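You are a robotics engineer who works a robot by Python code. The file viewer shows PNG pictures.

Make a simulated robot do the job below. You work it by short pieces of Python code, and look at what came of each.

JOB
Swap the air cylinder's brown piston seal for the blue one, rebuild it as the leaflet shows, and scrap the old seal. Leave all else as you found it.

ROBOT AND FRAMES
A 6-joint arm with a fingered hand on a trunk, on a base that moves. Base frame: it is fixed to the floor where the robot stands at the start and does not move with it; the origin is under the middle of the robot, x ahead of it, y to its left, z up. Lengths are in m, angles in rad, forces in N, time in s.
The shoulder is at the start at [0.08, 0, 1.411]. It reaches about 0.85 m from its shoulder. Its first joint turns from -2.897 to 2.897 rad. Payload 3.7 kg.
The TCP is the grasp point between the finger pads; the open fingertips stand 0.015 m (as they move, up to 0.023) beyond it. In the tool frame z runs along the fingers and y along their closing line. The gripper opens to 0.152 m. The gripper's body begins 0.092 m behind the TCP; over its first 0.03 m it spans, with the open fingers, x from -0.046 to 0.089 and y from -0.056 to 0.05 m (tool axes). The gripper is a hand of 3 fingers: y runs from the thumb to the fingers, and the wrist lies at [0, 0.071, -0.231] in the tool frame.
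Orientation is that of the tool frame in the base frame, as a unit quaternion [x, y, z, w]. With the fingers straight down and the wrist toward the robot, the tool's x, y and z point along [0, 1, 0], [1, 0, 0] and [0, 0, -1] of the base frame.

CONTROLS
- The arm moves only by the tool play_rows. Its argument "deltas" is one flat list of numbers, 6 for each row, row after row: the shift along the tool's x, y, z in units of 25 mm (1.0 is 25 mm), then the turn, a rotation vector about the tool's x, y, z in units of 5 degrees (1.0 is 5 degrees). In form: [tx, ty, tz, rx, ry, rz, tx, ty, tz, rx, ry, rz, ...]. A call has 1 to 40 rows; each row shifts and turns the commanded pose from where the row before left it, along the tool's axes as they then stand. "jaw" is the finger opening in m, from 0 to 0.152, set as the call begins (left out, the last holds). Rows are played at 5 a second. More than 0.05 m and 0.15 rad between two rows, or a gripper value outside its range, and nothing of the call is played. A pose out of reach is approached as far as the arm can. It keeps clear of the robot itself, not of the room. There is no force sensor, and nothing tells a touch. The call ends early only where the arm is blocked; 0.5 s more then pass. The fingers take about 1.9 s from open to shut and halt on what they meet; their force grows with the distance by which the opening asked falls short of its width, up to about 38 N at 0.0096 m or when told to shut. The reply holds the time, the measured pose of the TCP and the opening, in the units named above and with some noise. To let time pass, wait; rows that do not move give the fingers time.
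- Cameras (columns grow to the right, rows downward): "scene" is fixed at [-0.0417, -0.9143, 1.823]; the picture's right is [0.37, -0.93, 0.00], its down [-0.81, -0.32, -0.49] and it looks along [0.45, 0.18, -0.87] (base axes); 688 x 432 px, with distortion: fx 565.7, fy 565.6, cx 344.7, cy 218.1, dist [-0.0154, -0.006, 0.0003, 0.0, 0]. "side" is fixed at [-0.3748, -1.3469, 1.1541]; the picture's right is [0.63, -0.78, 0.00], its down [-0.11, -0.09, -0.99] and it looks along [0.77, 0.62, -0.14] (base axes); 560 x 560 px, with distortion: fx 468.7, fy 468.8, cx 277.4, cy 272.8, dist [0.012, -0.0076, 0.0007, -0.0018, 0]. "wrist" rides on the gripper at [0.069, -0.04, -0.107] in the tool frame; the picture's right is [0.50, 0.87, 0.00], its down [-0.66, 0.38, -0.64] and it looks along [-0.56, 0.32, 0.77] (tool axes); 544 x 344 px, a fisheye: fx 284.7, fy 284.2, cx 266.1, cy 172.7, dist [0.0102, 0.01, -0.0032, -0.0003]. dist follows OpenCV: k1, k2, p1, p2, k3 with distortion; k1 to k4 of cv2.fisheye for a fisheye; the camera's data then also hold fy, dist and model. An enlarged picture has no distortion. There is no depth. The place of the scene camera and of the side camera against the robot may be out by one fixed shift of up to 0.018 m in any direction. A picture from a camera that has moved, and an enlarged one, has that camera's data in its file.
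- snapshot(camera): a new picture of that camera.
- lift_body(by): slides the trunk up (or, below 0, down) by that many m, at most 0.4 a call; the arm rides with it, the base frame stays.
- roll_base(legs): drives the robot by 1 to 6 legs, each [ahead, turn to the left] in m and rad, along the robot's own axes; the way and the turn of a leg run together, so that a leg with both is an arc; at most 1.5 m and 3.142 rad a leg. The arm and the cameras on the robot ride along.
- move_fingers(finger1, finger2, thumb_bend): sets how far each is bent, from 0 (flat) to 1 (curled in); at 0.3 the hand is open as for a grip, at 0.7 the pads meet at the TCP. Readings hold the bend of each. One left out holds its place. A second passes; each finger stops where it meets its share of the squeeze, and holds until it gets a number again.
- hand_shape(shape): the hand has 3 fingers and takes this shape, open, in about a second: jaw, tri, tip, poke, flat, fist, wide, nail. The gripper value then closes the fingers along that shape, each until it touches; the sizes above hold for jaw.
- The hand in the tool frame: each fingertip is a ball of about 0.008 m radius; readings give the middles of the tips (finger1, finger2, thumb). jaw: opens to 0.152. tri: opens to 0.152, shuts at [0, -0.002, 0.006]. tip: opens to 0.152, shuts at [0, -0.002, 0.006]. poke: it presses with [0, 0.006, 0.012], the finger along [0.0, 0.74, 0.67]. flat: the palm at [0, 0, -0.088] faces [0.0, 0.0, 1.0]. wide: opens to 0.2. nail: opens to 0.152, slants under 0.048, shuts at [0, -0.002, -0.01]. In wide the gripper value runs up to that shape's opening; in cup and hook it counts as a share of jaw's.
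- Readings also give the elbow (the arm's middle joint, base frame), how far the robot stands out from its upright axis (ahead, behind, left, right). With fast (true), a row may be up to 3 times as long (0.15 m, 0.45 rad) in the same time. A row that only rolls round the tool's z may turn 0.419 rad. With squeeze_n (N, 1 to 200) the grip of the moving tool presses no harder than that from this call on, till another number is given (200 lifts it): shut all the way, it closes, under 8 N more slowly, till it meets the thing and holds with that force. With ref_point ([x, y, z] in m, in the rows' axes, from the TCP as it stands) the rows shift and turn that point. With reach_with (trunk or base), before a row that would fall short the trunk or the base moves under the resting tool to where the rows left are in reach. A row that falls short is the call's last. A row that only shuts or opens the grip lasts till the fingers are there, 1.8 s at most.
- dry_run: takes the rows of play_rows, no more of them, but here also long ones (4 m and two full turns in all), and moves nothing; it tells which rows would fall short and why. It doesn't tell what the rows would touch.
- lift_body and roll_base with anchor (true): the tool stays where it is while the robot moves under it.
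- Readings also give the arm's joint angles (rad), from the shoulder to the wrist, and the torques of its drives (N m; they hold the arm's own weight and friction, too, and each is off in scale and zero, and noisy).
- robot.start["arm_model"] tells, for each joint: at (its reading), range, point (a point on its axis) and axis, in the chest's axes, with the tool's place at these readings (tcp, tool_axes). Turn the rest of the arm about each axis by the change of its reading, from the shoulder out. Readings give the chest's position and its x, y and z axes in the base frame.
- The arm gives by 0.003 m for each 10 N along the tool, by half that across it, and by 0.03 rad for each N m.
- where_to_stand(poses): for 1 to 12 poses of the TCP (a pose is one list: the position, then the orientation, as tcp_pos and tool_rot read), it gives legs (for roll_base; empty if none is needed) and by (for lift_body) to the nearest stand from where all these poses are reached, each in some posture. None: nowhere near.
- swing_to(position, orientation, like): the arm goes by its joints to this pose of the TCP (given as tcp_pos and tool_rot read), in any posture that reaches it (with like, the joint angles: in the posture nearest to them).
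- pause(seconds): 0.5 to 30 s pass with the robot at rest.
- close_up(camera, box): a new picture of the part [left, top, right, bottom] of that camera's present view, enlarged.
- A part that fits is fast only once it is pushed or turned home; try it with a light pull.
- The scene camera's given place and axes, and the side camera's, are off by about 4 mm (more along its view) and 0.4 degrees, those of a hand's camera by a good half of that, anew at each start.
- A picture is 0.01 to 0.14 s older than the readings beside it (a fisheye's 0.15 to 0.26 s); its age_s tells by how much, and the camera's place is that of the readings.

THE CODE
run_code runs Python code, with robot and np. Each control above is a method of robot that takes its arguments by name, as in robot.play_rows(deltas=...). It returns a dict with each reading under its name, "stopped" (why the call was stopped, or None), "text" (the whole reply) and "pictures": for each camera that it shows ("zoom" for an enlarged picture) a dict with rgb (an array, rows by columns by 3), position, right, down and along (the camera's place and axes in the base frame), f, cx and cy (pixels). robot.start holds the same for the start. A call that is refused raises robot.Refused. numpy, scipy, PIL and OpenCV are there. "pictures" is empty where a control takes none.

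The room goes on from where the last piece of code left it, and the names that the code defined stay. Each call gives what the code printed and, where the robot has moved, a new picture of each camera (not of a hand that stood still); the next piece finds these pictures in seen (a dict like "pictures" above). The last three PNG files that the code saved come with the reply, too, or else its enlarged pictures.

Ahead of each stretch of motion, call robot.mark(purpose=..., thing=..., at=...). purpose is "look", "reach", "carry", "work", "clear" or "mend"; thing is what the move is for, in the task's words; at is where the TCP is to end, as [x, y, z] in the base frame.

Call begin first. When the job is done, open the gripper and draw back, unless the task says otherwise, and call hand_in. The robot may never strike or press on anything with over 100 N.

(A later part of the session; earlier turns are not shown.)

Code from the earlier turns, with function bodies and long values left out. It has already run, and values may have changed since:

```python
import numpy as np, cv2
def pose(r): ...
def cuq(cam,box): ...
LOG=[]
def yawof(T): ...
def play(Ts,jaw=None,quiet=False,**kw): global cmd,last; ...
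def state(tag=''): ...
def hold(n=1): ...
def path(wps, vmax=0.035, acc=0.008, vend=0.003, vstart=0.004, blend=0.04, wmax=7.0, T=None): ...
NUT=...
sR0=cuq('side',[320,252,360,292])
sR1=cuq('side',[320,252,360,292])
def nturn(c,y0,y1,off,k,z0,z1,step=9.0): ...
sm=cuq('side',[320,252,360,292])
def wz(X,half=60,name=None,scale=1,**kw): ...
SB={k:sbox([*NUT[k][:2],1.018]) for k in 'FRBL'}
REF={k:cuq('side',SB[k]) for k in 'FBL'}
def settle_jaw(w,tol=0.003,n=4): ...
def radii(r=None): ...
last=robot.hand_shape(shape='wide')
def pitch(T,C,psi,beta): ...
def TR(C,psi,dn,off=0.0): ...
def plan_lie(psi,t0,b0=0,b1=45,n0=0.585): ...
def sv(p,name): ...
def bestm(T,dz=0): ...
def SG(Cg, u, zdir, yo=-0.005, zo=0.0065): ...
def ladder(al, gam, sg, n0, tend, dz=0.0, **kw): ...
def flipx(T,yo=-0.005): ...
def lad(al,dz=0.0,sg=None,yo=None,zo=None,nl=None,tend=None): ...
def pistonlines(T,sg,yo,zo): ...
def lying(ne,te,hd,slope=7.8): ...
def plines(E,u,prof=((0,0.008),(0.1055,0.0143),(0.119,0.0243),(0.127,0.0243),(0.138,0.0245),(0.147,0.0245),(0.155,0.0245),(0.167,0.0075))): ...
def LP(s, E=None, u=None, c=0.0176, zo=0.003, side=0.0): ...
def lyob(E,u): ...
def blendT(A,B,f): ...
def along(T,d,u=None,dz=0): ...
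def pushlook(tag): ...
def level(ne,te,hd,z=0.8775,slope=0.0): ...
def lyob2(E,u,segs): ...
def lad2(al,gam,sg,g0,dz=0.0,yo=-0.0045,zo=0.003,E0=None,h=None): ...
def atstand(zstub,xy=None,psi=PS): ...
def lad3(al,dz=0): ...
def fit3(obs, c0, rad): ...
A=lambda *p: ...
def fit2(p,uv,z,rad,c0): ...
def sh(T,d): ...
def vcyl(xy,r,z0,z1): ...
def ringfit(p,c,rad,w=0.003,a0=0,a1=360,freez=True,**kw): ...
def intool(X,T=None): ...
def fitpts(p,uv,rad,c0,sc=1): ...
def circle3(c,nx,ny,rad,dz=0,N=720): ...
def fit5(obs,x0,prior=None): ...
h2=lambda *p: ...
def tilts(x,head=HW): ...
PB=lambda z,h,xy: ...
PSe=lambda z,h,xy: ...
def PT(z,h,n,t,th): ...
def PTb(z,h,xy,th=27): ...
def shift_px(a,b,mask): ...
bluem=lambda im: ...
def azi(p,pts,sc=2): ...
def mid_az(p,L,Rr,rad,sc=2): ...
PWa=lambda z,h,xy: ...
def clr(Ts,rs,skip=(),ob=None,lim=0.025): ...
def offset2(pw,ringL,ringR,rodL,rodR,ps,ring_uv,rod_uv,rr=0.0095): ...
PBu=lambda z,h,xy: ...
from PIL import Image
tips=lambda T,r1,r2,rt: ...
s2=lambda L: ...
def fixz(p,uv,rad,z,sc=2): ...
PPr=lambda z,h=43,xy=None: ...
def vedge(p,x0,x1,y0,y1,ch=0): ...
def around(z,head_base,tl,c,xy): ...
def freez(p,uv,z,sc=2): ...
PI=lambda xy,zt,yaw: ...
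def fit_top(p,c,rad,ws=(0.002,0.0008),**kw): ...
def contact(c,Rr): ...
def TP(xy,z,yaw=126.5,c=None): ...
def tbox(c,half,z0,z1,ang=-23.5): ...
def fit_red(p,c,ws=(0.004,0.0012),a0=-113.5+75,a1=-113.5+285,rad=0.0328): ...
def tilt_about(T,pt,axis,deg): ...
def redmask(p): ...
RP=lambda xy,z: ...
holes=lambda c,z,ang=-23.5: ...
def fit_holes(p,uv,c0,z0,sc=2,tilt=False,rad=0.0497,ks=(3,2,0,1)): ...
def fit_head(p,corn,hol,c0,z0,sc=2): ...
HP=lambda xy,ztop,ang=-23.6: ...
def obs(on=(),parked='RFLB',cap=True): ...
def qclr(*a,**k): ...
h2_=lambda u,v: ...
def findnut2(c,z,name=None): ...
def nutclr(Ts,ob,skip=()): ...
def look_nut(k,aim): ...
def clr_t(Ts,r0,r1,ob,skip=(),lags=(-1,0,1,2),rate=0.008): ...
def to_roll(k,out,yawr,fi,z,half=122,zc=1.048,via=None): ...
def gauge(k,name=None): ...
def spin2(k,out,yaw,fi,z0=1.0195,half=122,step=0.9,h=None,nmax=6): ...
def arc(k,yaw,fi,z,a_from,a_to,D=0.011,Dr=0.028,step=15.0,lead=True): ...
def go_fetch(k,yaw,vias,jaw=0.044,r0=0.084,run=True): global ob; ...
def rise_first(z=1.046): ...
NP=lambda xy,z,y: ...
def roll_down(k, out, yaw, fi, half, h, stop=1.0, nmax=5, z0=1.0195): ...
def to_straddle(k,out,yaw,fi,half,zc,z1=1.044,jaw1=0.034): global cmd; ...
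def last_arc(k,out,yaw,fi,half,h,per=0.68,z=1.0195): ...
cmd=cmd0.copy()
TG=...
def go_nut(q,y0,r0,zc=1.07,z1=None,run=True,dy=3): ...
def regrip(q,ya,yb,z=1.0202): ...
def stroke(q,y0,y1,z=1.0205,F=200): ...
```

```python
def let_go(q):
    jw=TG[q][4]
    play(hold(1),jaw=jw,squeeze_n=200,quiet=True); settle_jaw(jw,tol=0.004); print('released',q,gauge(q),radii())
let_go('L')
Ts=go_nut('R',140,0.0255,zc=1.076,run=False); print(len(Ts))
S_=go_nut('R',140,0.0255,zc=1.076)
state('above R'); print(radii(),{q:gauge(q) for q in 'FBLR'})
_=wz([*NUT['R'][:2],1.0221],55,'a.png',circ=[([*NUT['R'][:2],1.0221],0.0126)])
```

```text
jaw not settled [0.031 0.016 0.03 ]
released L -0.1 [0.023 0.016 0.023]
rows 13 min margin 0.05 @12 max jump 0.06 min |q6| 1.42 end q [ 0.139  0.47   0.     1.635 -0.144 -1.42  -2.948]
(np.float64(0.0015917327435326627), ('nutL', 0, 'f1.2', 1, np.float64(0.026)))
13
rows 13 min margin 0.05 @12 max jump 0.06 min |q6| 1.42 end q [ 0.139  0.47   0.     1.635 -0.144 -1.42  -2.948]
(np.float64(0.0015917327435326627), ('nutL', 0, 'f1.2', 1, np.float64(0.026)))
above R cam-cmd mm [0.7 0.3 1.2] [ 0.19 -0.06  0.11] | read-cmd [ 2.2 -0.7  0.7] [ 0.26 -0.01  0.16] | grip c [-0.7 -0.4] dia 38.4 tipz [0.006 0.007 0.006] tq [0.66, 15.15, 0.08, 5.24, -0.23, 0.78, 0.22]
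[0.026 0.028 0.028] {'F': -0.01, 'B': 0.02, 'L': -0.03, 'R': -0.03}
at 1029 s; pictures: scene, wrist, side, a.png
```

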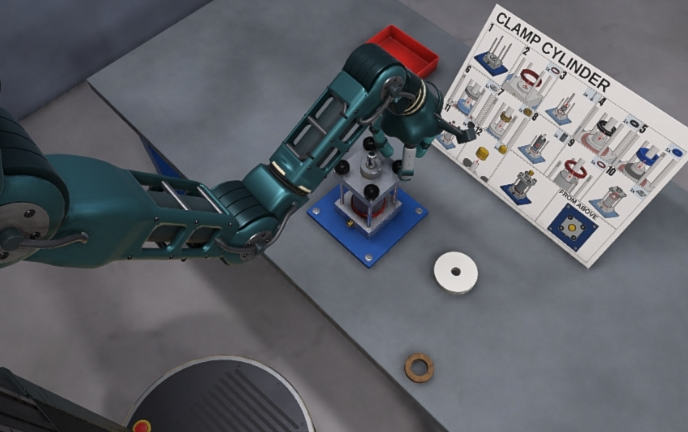

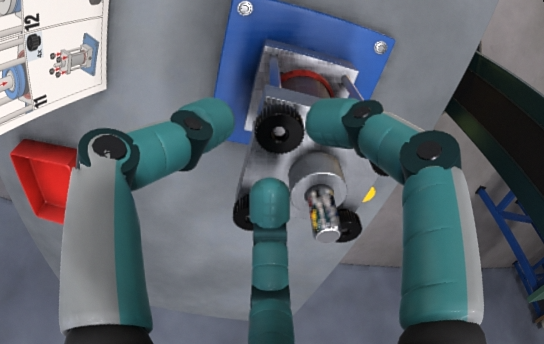

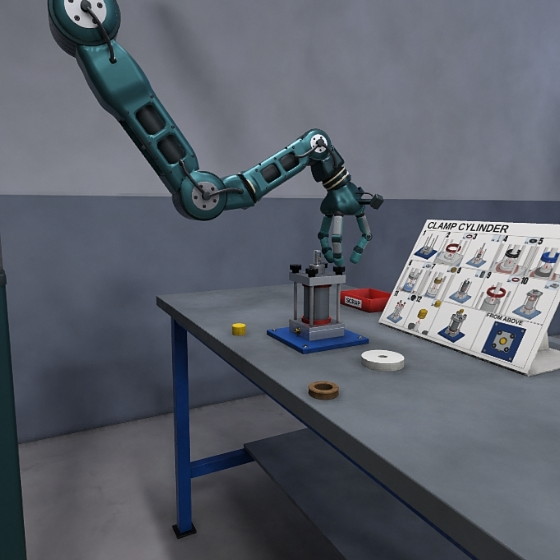

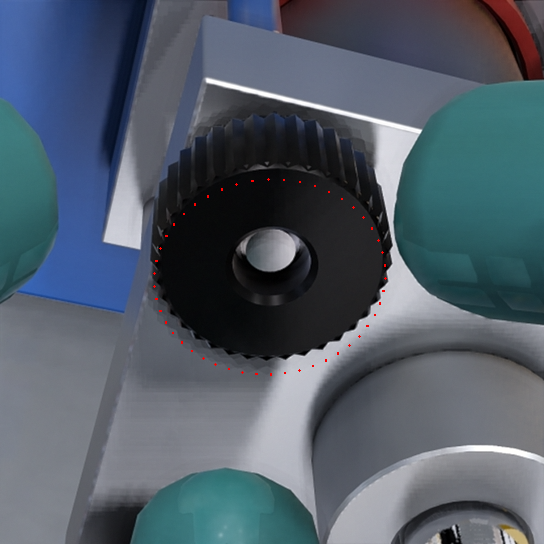

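```python
S_[2,3]=1.0212
play(path([S_],vmax=0.008,vstart=0.004,vend=0.002),quiet=True); state('at R'); print(gauge('R'))
robot.mark(purpose='work',thing='knurled nut',at=[*NUT['R'][:2],1.021])
q='R'; kk,off,_,_,jw=TG[q]; z=1.0212
play(hold(1),jaw=0,squeeze_n=200,quiet=True); play(hold(1),quiet=True)
pics=[wz([*NUT[q][:2],1.0221],45)]; print(gauge(q),last['joint torques'],radii())
for y0,y1 in ((140,120),(120,100)):
    play(nturn(NUT[q],y0,y1,off,kk,z,z,step=6.0),quiet=True); pics.append(wz([*NUT[q][:2],1.0221],45))
    print(y1,round(yawof(pose(last)),1),{s:gauge(s) for s in 'RLFB'},last['joint torques'],radii())
Image.fromarray(np.hstack([p['rgb'] for p in pics])).save('a.png'); _=gauge('R','b.png')
```

```text
at R cam-cmd mm [-0.2  1.5  0.5] [ 0.1  -0.06 -0.04] | read-cmd [0.4 1.1 2. ] [ 0.15 -0.06  0.05] | grip c [-0.7 -0.4] dia 38.4 tipz [0.006 0.007 0.006] tq [1.1, 14.85, -0.21, 4.74, -0.18, 0.77, 0.16]
-0.03
-0.07 [1.15, 14.73, -0.56, 4.88, -0.19, -0.1, 0.03] [0.018 0.02  0.011]
120 120.4 {'R': -0.13, 'L': -0.1, 'F': -0.02, 'B': 0.02} [1.64, 15.29, -0.08, 4.73, -0.65, -0.49, -0.02] [0.02 0.02 0.01]
100 100.0 {'R': -0.17, 'L': -0.1, 'F': -0.02, 'B': 0.01} [0.88, 16.98, -0.03, 5.18, -0.66, 0.01, 0.18] [0.02 0.02 0.01]
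at 1035 s; pictures: scene, wrist, side, a.png, b.png
```

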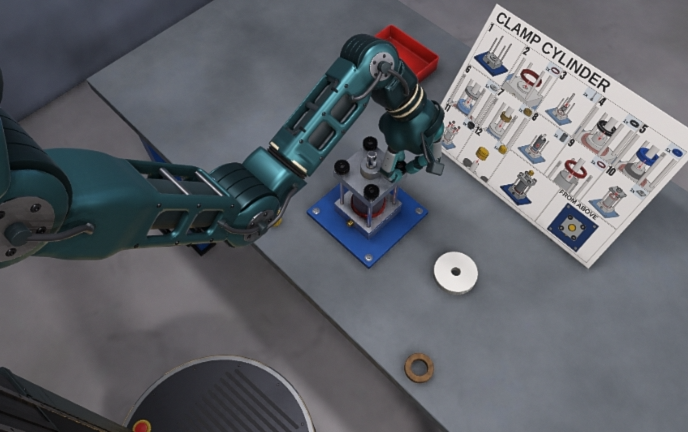

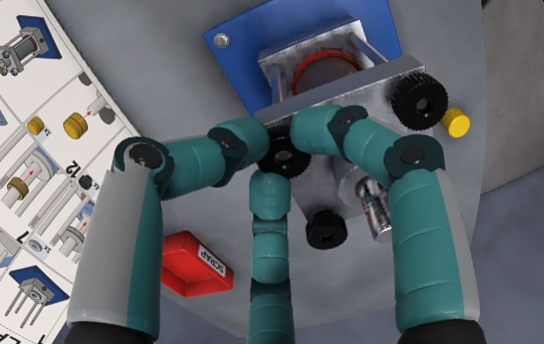

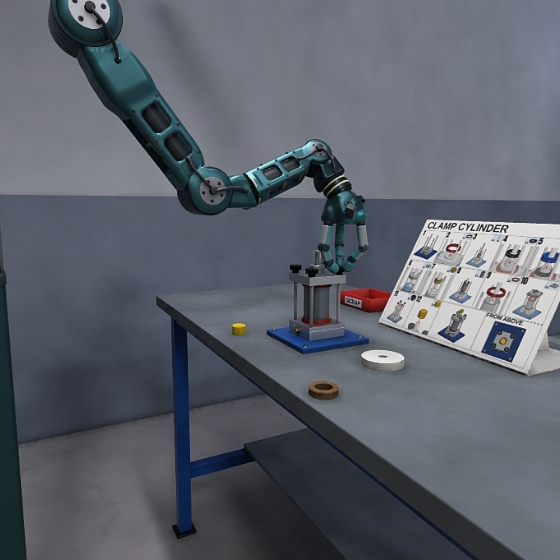

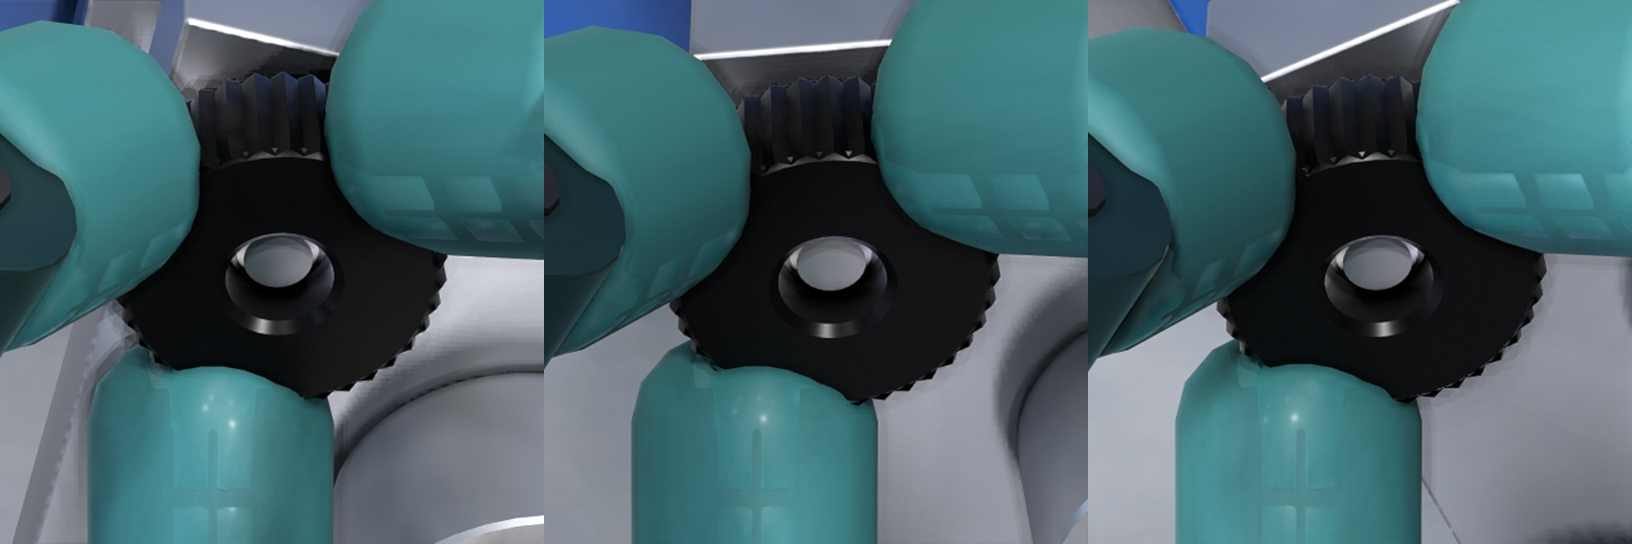

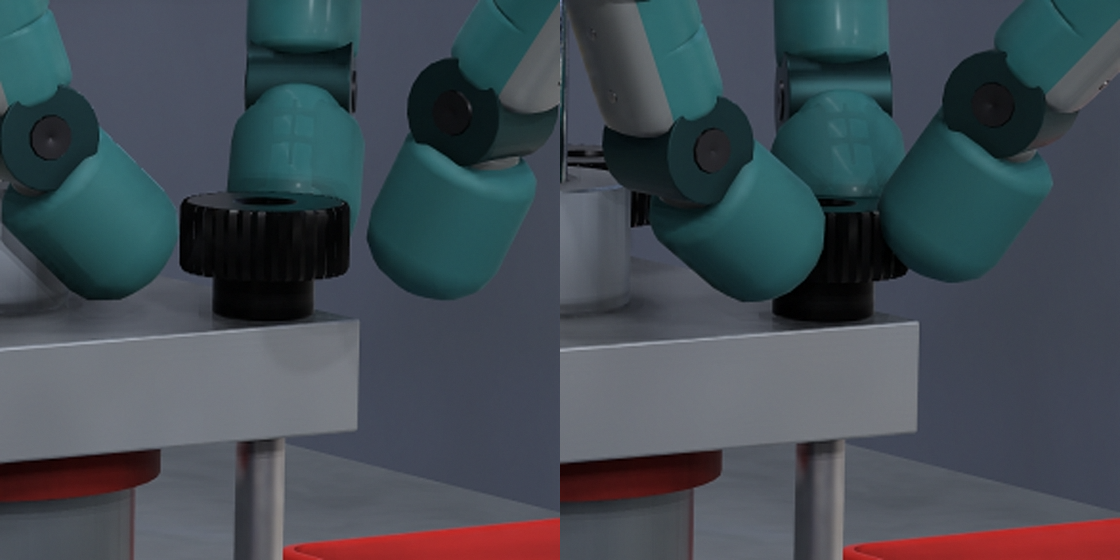

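```python
for i in range(3): print({s:gauge(s) for s in 'RLFB'})
for y0,y1 in ((100,81),):
    play(nturn(NUT[q],y0,y1,off,kk,z,z,step=6.0),quiet=True); pics.append(wz([*NUT[q][:2],1.0221],45))
    print(y1,round(yawof(pose(last)),1),{s:gauge(s) for s in 'RLFB'},last['joint torques'],radii())
for i in range(2): print({s:gauge(s) for s in 'RLFB'})
Image.fromarray(np.hstack([p['rgb'] for p in pics[1:]])).save('a.png'); _=gauge('R','b.png'); _=gauge('L','c.png')
```

```text
{'R': -0.18, 'L': -0.1, 'F': -0.02, 'B': 0.01}
{'R': -0.18, 'L': -0.1, 'F': -0.02, 'B': 0.01}
{'R': -0.18, 'L': -0.1, 'F': -0.02, 'B': 0.01}
81 81.5 {'R': nan, 'L': -0.09, 'F': -0.02, 'B': nan} [1.14, 17.79, -0.24, 4.62, -0.86, -0.1, 0.12] [0.018 0.02  0.01 ]
{'R': nan, 'L': -0.09, 'F': -0.02, 'B': nan}
{'R': nan, 'L': -0.09, 'F': -0.02, 'B': nan}
at 1036 s; pictures: scene, wrist, side, a.png, b.png, c.png
```

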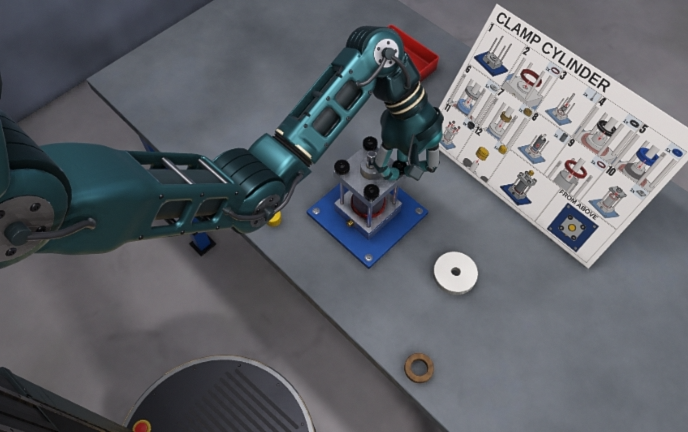

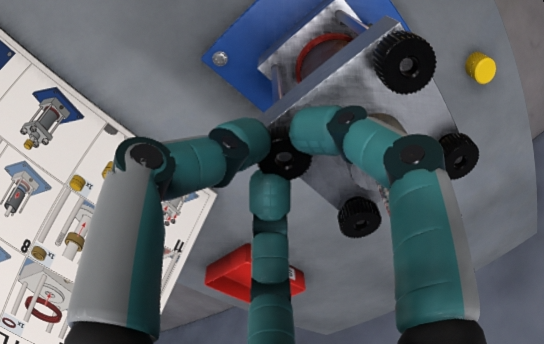

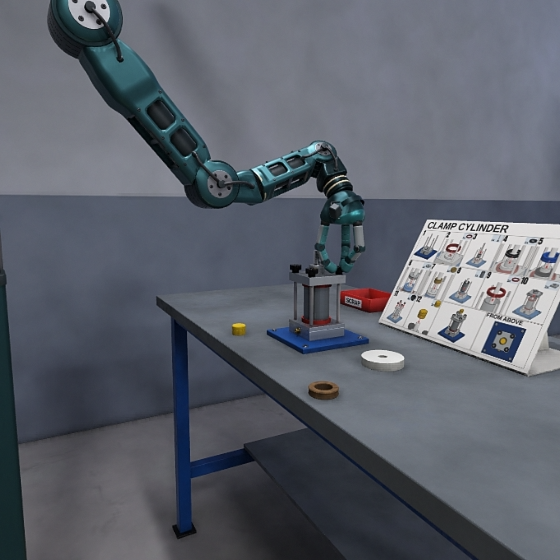

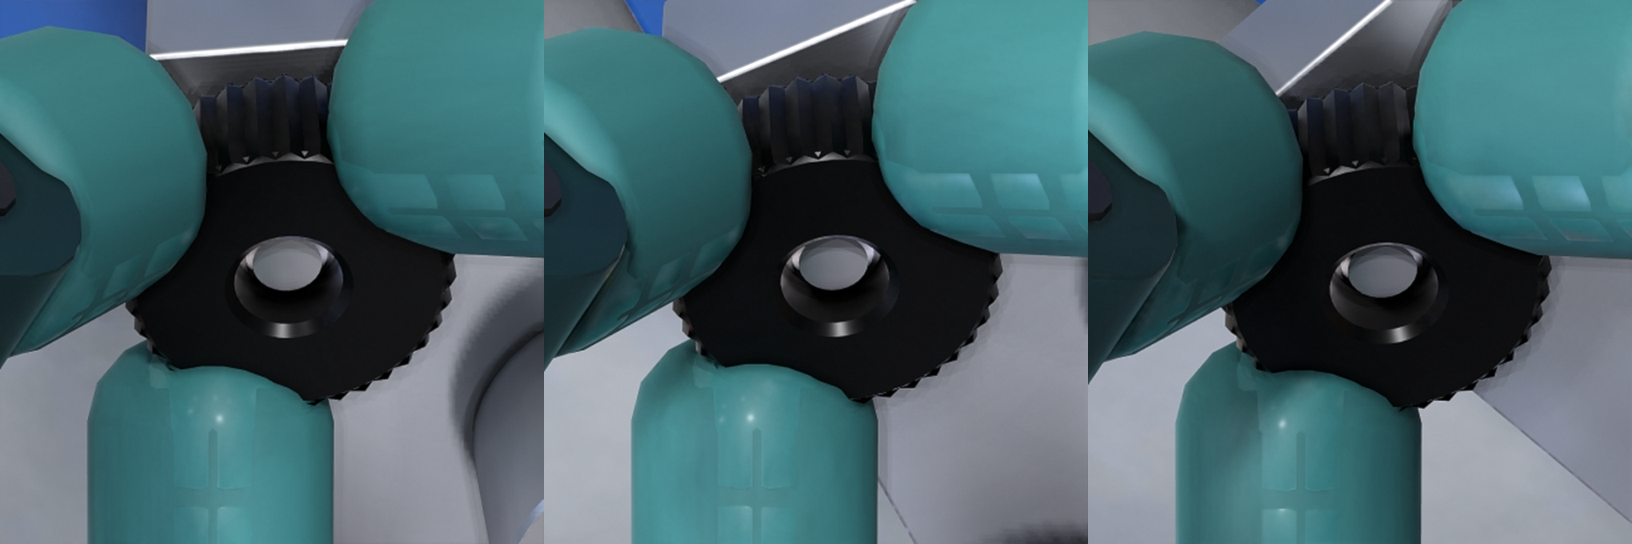

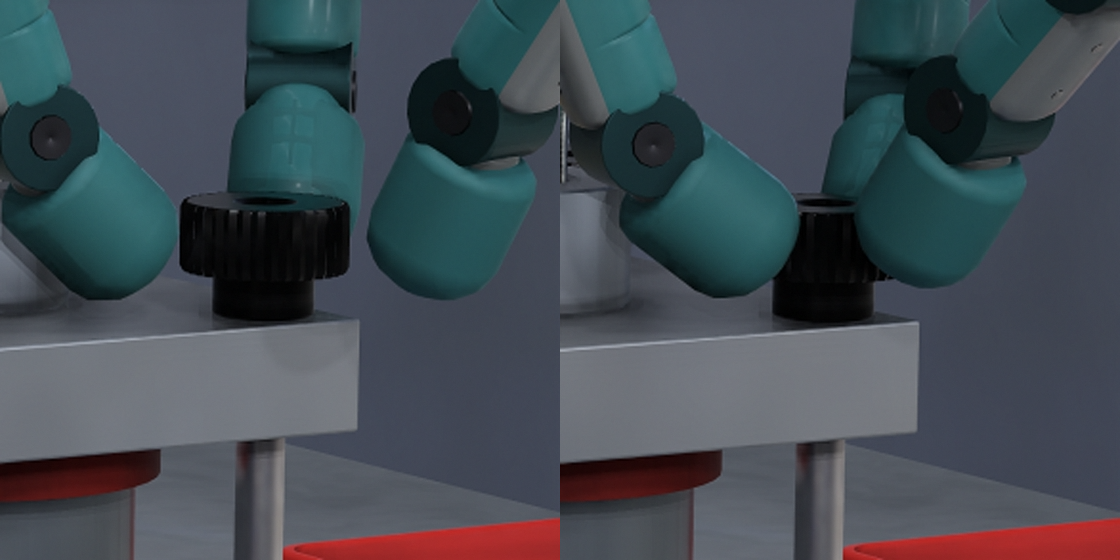

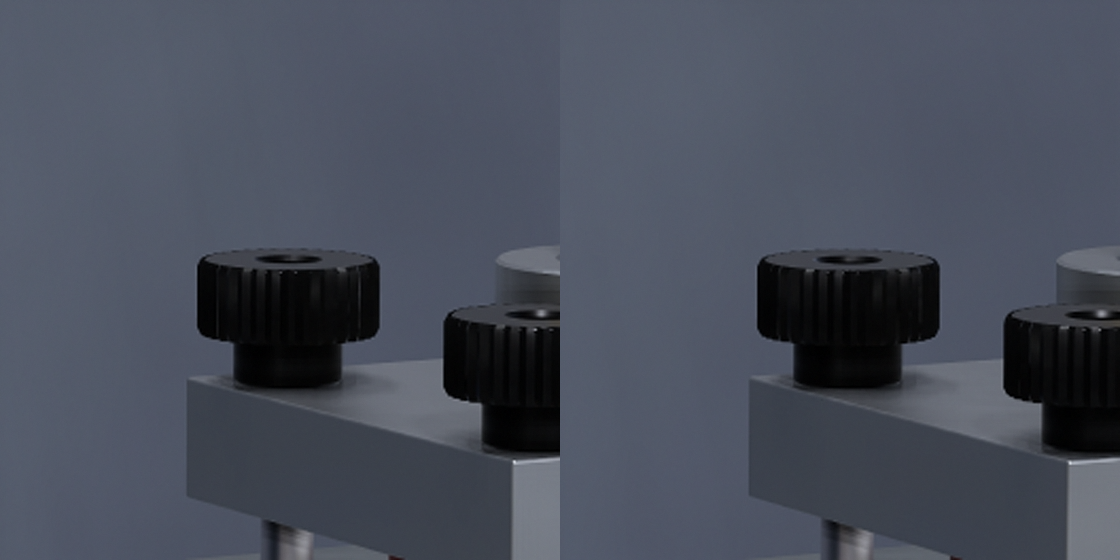

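```python
let_go('R')
pics.append(wz([*NUT[q][:2],1.0221],45))
print({s:gauge(s) for s in 'RLFB'},last['joint torques'])
Image.fromarray(np.hstack([p['rgb'] for p in pics[-2:]])).save('a.png'); _=gauge('R','b.png')
```

```text
released R -0.05 [0.029 0.028 0.027]
{'R': -0.05, 'L': -0.0, 'F': -0.01, 'B': nan} [0.68, 16.72, -0.17, 4.68, -0.45, 0.28, 0.09]
at 1038 s; pictures: scene, wrist, side, a.png, b.png
```

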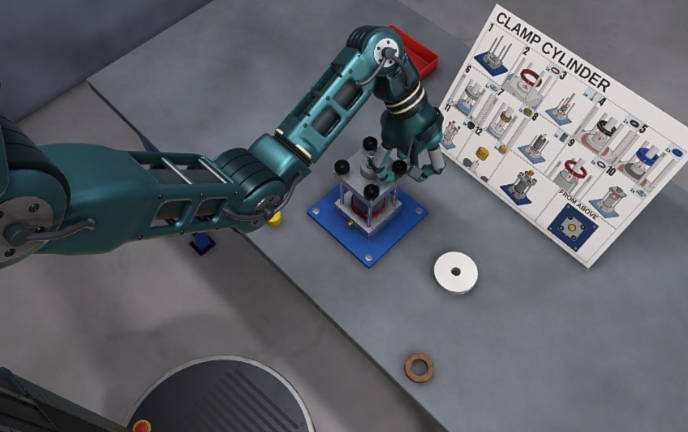

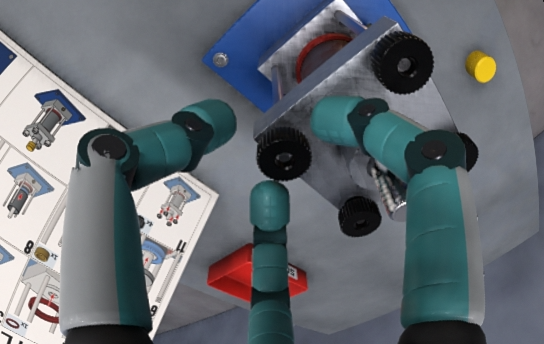

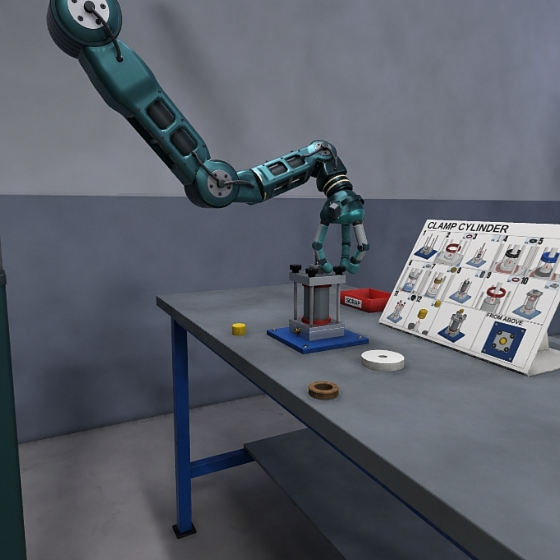

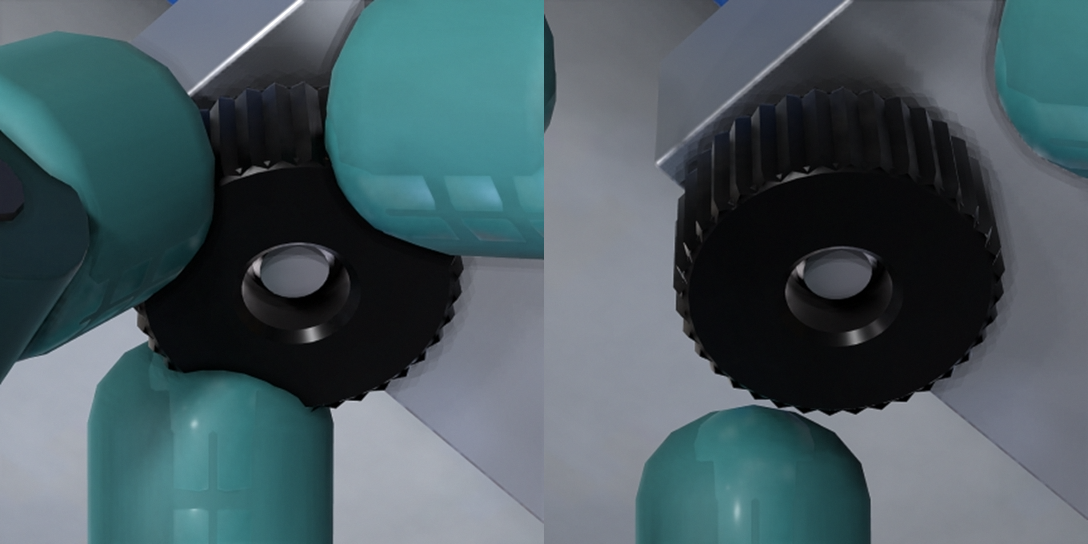

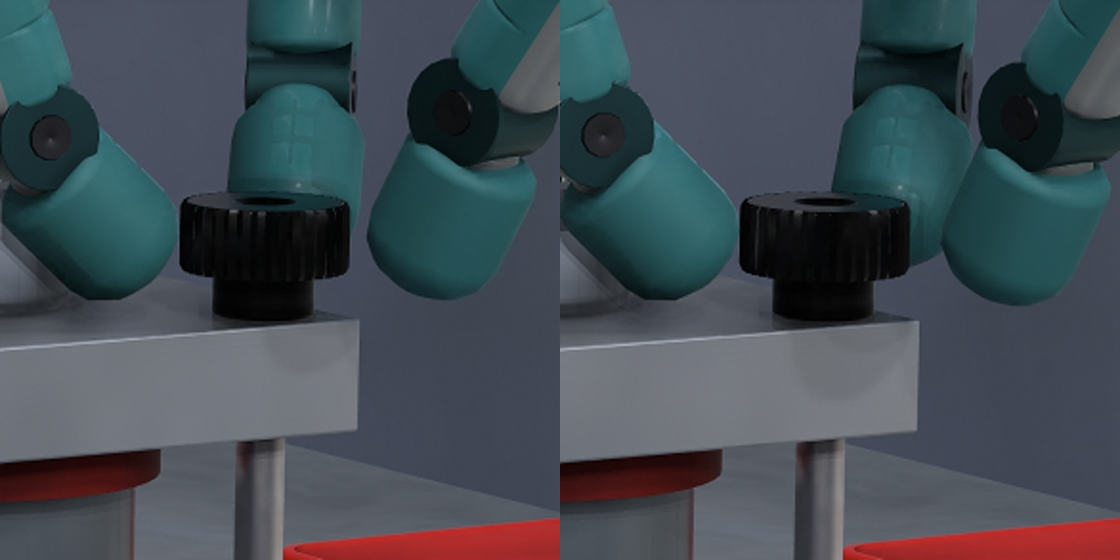

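```python
old=np.array(Image.open('c.png').convert('RGB'))[:,560:]
new=cuq('side',SB['L'])['rgb']; ref=REF['L']['rgb']
def crop(a): 
    c=a[235:400,180:400].astype(float); return np.clip((c/255)**0.55*255*1.15,0,255).astype(np.uint8)
im=np.vstack([np.hstack([crop(ref),crop(old),crop(new)])])
Image.fromarray(im).resize((im.shape[1]*2+600,int(im.shape[0]*(im.shape[1]*2+600)/im.shape[1])),Image.LANCZOS).save('a.png')
def edge_y(a,x0,x1,y0,y1):
    v=a[y0:y1,x0:x1].astype(float).mean((1,2)); d=np.abs(np.diff(v)); i=int(np.argmax(d)); lo,hi=max(i-3,0),min(i+4,len(d)); return y0+ (np.arange(lo,hi)*d[lo:hi]).sum()/d[lo:hi].sum()
for nm,a in (('ref',ref),('old',old),('new',new)):
    print(nm,'head bottom L',round(edge_y(a,195,215,485,515),2),'head top corner',round(edge_y(a,192,204,368,380),2),'nut top',round(edge_y(a,270,305,240,256),2),'F top',round(edge_y(a,500,540,296,312),2),'boss',round(edge_y(a,520,550,238,256),2))
```

```text
ref head bottom L 500.91 head top corner 375.37 nut top 253.2 F top 309.34 boss 246.28
old head bottom L 500.16 head top corner 374.67 nut top 247.99 F top 309.52 boss 247.22
new head bottom L 499.35 head top corner 374.76 nut top 253.18 F top 309.5 boss 246.27
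at 1038 s; pictures: a.png
```

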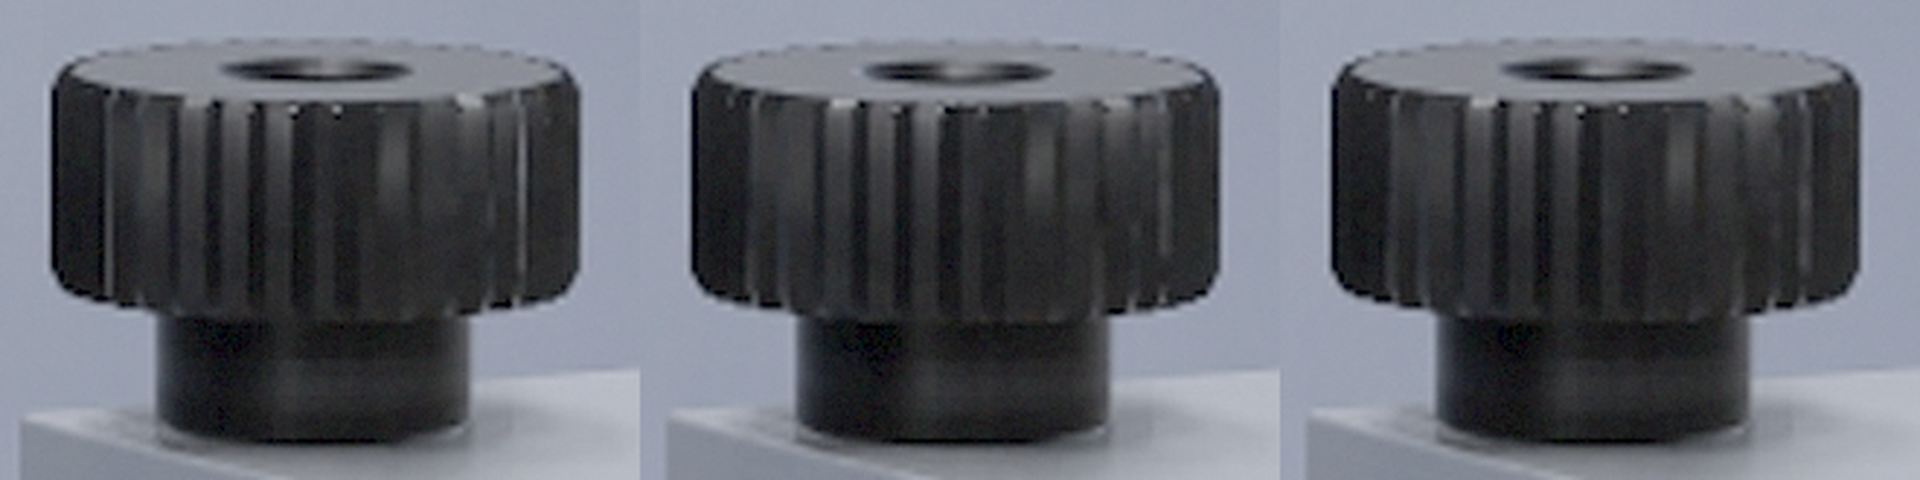

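```python
q='R'; kk,off,_,_,jw=TG[q]; z=1.0212
play(nturn(NUT[q],81,140,off,kk,z,z,step=11.0),quiet=True); print(gauge('R'),last['joint torques'])
play(hold(1),jaw=0,squeeze_n=200,quiet=True); play(hold(1),quiet=True)
pics=[wz([*NUT[q][:2],1.0221],45)]; print({s:gauge(s) for s in 'RLFB'},last['joint torques'],radii())
for y0,y1 in ((140,124),(124,108)):
    play(nturn(NUT[q],y0,y1,off,kk,z,z,step=6.0),quiet=True); pics.append(wz([*NUT[q][:2],1.0221],45))
    print(y1,round(yawof(pose(last)),1),{s:gauge(s) for s in 'RLFB'},last['joint torques'],radii())
Image.fromarray(np.hstack([p['rgb'] for p in pics])).save('a.png'); _=gauge('R','b.png')
```

```text
-0.07 [1.01, 14.67, -0.16, 4.62, -0.18, 0.77, 0.1]
{'R': -0.26, 'L': -0.09, 'F': -0.02, 'B': 0.02} [0.19, 14.4, -0.13, 5.22, 0.17, -0.75, 0.27] [0.015 0.023 0.007]
124 124.6 {'R': -0.28, 'L': -0.09, 'F': -0.02, 'B': 0.02} [-0.94, 15.99, -0.23, 5.06, 0.15, -0.41, 0.62] [0.015 0.023 0.008]
108 108.8 {'R': -0.33, 'L': -0.08, 'F': -0.02, 'B': 0.02} [-1.94, 17.08, -0.58, 4.68, 0.39, -0.59, 0.73] [0.015 0.023 0.008]
at 1044 s; pictures: scene, wrist, side, a.png, b.png
```

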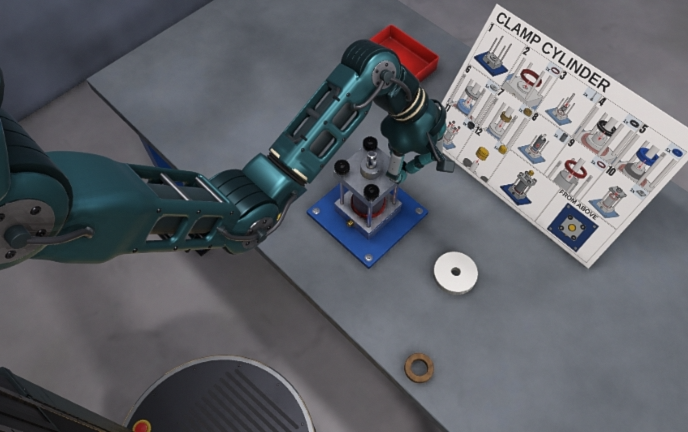

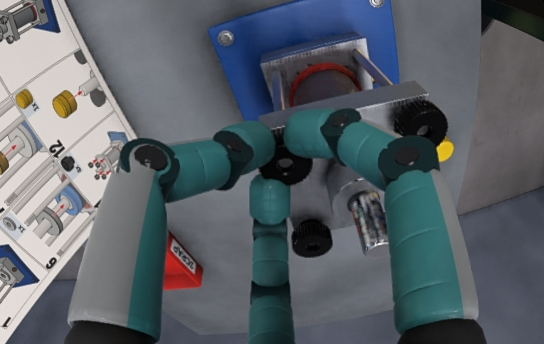

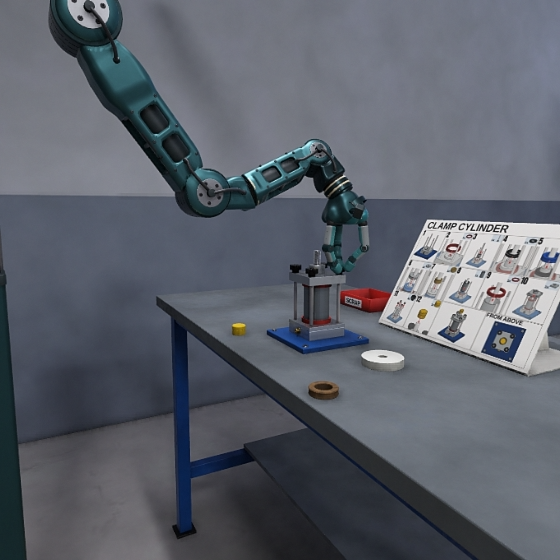

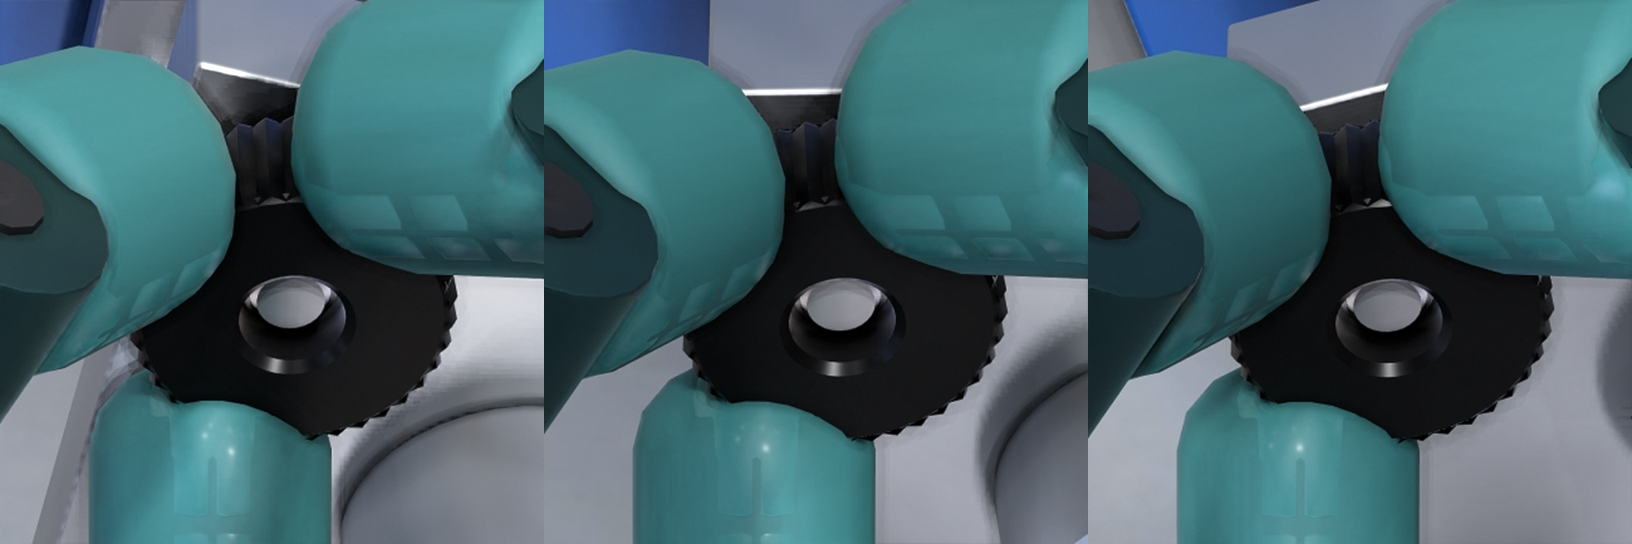

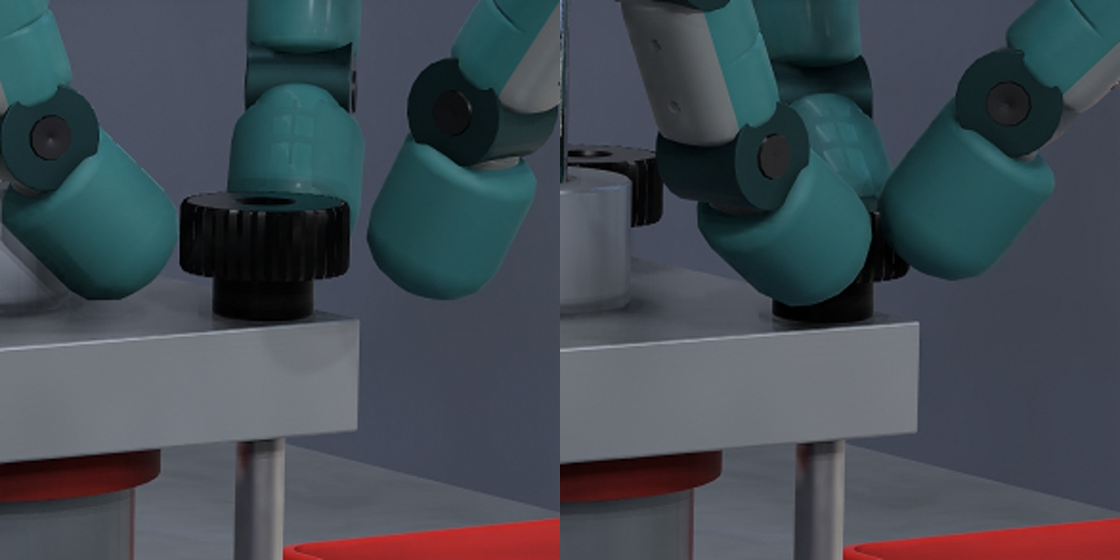

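```python
print([(r['time_s'],list(r.get('pictures',{}).keys())) for r in LOG[:14]])
names=[n for n,v in list(globals().items()) if isinstance(v,dict) and 'rgb' in v]
for n in names:
    v=globals()[n]; print(n,v['rgb'].shape,np.round(v.get('position',[0,0,0]),2),round(v.get('f',0)),v.get('time_s'),end=' | ')
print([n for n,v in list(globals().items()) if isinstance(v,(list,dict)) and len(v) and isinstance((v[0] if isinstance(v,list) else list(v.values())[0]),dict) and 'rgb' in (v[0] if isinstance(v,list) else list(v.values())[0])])
```

```text
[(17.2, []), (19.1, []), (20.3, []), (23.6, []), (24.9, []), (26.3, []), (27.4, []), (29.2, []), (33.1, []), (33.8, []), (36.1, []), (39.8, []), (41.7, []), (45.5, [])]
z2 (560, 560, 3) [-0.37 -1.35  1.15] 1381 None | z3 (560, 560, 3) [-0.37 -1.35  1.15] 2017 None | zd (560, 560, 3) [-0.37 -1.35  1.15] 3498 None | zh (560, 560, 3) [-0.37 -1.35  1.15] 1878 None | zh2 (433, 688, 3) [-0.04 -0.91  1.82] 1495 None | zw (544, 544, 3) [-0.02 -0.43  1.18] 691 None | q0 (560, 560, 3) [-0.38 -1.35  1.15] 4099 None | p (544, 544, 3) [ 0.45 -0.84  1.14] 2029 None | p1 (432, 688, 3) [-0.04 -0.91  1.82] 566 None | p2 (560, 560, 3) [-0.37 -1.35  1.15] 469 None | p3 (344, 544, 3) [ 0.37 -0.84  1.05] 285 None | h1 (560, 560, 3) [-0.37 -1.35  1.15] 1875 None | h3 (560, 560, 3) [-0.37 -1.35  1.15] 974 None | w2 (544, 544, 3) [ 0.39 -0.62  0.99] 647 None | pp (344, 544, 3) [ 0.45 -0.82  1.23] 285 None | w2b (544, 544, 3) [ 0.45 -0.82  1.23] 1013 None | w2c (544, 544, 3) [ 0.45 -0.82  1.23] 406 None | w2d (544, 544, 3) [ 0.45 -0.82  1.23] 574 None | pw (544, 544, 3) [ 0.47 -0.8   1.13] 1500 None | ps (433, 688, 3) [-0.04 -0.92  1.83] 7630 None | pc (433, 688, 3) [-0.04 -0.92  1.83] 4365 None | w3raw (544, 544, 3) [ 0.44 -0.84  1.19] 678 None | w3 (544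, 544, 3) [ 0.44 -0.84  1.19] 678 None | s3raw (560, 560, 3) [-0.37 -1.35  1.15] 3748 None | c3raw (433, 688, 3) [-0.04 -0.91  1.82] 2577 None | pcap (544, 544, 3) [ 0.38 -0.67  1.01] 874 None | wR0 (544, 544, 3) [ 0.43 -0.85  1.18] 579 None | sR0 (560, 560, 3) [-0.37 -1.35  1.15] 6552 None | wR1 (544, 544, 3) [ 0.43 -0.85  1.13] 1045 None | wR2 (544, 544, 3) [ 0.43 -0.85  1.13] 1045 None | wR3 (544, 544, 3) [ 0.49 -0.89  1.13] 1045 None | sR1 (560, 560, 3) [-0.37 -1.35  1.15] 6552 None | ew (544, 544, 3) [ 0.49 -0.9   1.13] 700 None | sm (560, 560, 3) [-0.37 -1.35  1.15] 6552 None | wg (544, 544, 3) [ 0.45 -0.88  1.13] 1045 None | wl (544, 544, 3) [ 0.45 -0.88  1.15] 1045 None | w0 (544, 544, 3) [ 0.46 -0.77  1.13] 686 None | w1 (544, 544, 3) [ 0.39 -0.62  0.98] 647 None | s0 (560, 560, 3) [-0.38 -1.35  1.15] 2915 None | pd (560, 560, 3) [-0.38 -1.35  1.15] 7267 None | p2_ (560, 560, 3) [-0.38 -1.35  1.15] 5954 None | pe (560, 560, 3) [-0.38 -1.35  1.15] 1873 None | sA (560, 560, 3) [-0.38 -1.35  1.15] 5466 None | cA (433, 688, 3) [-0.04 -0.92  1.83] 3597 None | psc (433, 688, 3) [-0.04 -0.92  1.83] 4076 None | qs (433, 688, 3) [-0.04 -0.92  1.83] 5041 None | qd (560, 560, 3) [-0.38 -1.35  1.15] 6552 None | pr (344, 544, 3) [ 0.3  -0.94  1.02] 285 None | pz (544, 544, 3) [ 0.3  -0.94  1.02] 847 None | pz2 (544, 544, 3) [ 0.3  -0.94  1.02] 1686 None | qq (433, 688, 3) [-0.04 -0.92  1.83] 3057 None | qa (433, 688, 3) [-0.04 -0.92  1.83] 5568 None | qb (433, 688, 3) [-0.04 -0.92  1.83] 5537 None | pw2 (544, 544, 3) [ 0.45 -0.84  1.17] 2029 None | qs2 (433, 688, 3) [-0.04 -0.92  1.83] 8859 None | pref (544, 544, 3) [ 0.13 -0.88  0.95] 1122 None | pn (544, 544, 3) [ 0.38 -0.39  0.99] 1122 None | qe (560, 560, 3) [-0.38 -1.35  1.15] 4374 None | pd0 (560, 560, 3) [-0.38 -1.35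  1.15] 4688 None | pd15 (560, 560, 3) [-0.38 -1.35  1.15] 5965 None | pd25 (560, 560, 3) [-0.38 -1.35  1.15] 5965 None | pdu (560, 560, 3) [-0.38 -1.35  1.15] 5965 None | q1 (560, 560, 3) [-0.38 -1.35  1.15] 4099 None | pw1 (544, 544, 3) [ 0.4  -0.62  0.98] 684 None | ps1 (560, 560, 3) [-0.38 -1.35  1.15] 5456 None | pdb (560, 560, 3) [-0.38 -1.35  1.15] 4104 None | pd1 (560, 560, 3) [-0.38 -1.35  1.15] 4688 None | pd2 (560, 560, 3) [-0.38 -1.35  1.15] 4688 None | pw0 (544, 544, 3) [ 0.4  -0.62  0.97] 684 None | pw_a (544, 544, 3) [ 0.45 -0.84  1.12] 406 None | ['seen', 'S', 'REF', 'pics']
at 1044 s; pictures: none, as the robot has not moved
```

```python
now=cuq('side',[320,252,360,292])
ims=[sR0,sR1,sm,now]
Image.fromarray(np.hstack([p['rgb'][100:470,0:460] for p in ims])).save('a.png')
for nm,p in zip(('sR0','sR1','sm','now'),ims):
    a=p['rgb']
    print(nm,'head bottom',[round(edge_y(a,x,x+30,y0,y0+24),2) for x,y0 in ((20,448),(180,432),(315,421))],'head top edge',[round(edge_y(a,x,x+30,y0,y0+20),2) for x,y0 in ((20,338),(180,323),(315,313))],'B top',round(edge_y(a,15,50,138,151),2))
```

```text
sR0 head bottom [np.float64(458.68), np.float64(442.83), np.float64(431.58)] head top edge [np.float64(345.37), np.float64(332.15), np.float64(320.96)] B top 139.21
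sR1 head bottom [np.float64(458.64), np.float64(442.63), np.float64(431.15)] head top edge [np.float64(346.03), np.float64(331.67), np.float64(320.89)] B top 143.91
sm head bottom [np.float64(458.62), np.float64(442.7), np.float64(431.48)] head top edge [np.float64(345.23), np.float64(331.81), np.float64(321.22)] B top 144.51
now head bottom [np.float64(459.3), np.float64(444.04), np.float64(433.62)] head top edge [np.float64(345.55), np.float64(333.48), np.float64(323.4)] B top 144.37
at 1044 s; pictures: a.png
```

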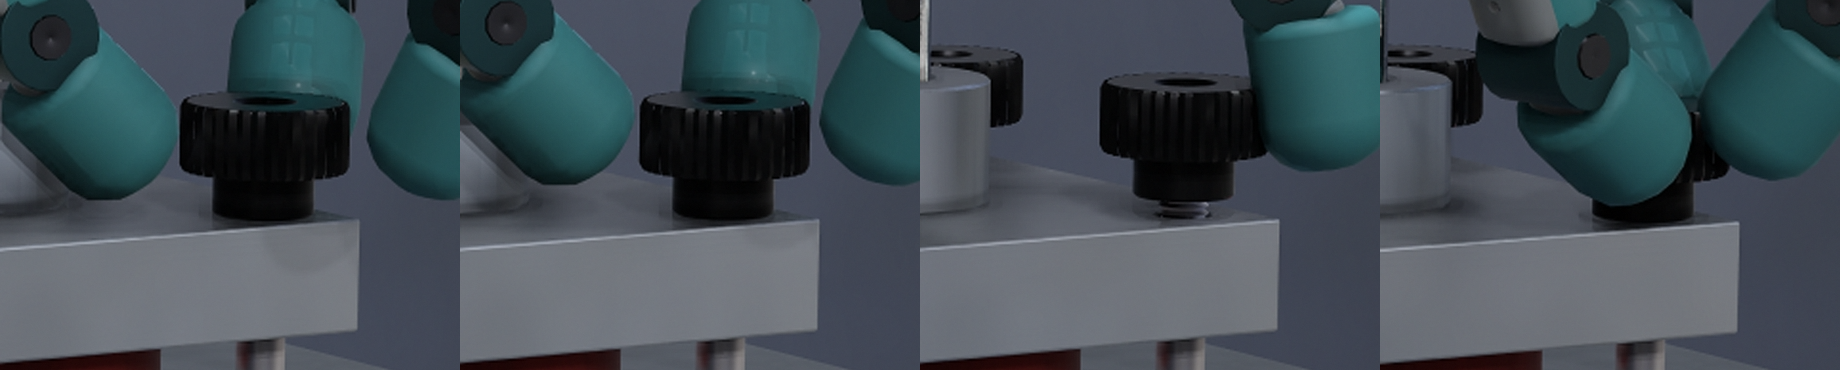

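```python
let_go('R')
S_=go_nut('B',110,0.0275,zc=1.046,dy=0)
state('above B'); print(radii(),{s:gauge(s) for s in 'FBLR'})
_=wz([*NUT['B'][:2],1.0221],55,'a.png',circ=[([*NUT['B'][:2],1.0221],0.0126)])
```

```text
released R -0.11 [0.029 0.028 0.028]
rows 8 min margin 0.37 @6 max jump 0.04 min |q6| 1.54 end q [-0.108  0.534  0.     1.52  -0.569 -1.616 -2.304]
(np.float64(-0.012924774099746838), ('rod', 4, 'f1.2', -1, np.float64(0.028)))
Traceback (most recent call last):
  File "code365", line 2, in <module>
    S_=go_nut('B',110,0.0275,zc=1.046,dy=0)
  File "code352", line 10, in go_nut
    assert m>0.025 and c[0]>0.001
           ^^^^^^^^^^^^^^^^^^^^^^
AssertionError
at 1046 s; pictures: scene, wrist, side, 2312_zoom.png
```

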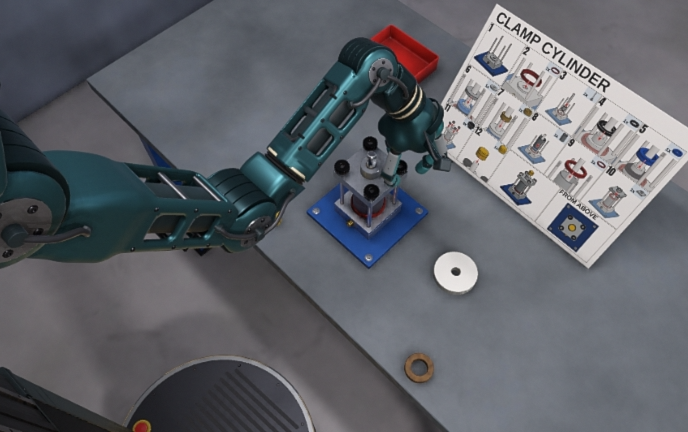

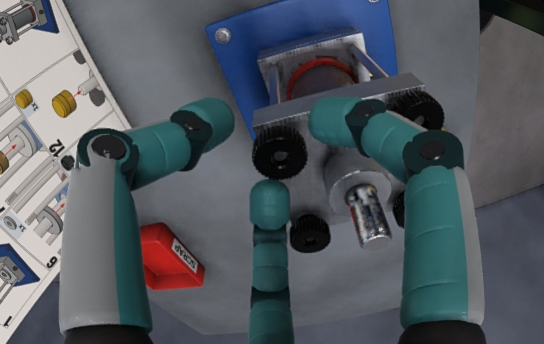

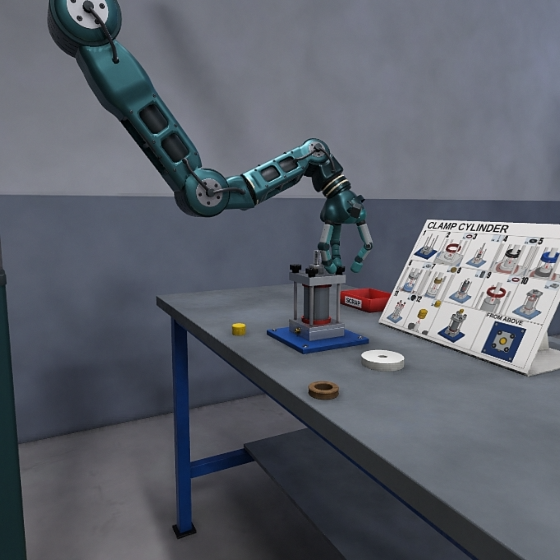

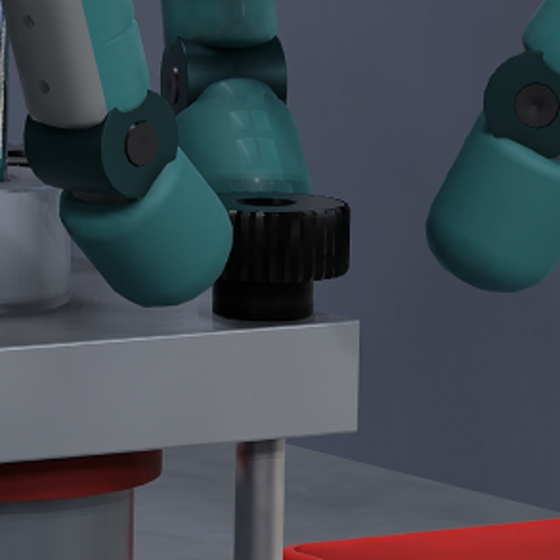

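```python
S_=go_nut('B',110,0.0275,zc=1.074,dy=0)
state('above B'); print(radii(),{s:gauge(s) for s in 'FBLR'})
_=wz([*NUT['B'][:2],1.0221],55,'a.png',circ=[([*NUT['B'][:2],1.0221],0.0126)])
```

```text
rows 11 min margin 0.31 @7 max jump 0.04 min |q6| 1.54 end q [-0.108  0.534  0.     1.52  -0.569 -1.616 -2.304]
(np.float64(0.0032777494805650304), ('rod', 5, 'f1.2', -1, np.float64(0.028)))
above B cam-cmd mm [-0.8 -1.4  1.5] [-0.06 -0.21 -0.37] | read-cmd [ 0.5 -1.1  2. ] [-0.07 -0.25 -0.19] | grip c [0.2 0.6] dia 40.4 tipz [0.006 0.006 0.006] tq [1.43, 15.48, -0.29, 4.59, -0.33, 0.49, 0.15]
[0.029 0.028 0.028] {'F': -0.02, 'B': 0.02, 'L': 0.01, 'R': -0.1}
at 1048 s; pictures: scene, wrist, side, a.png
```

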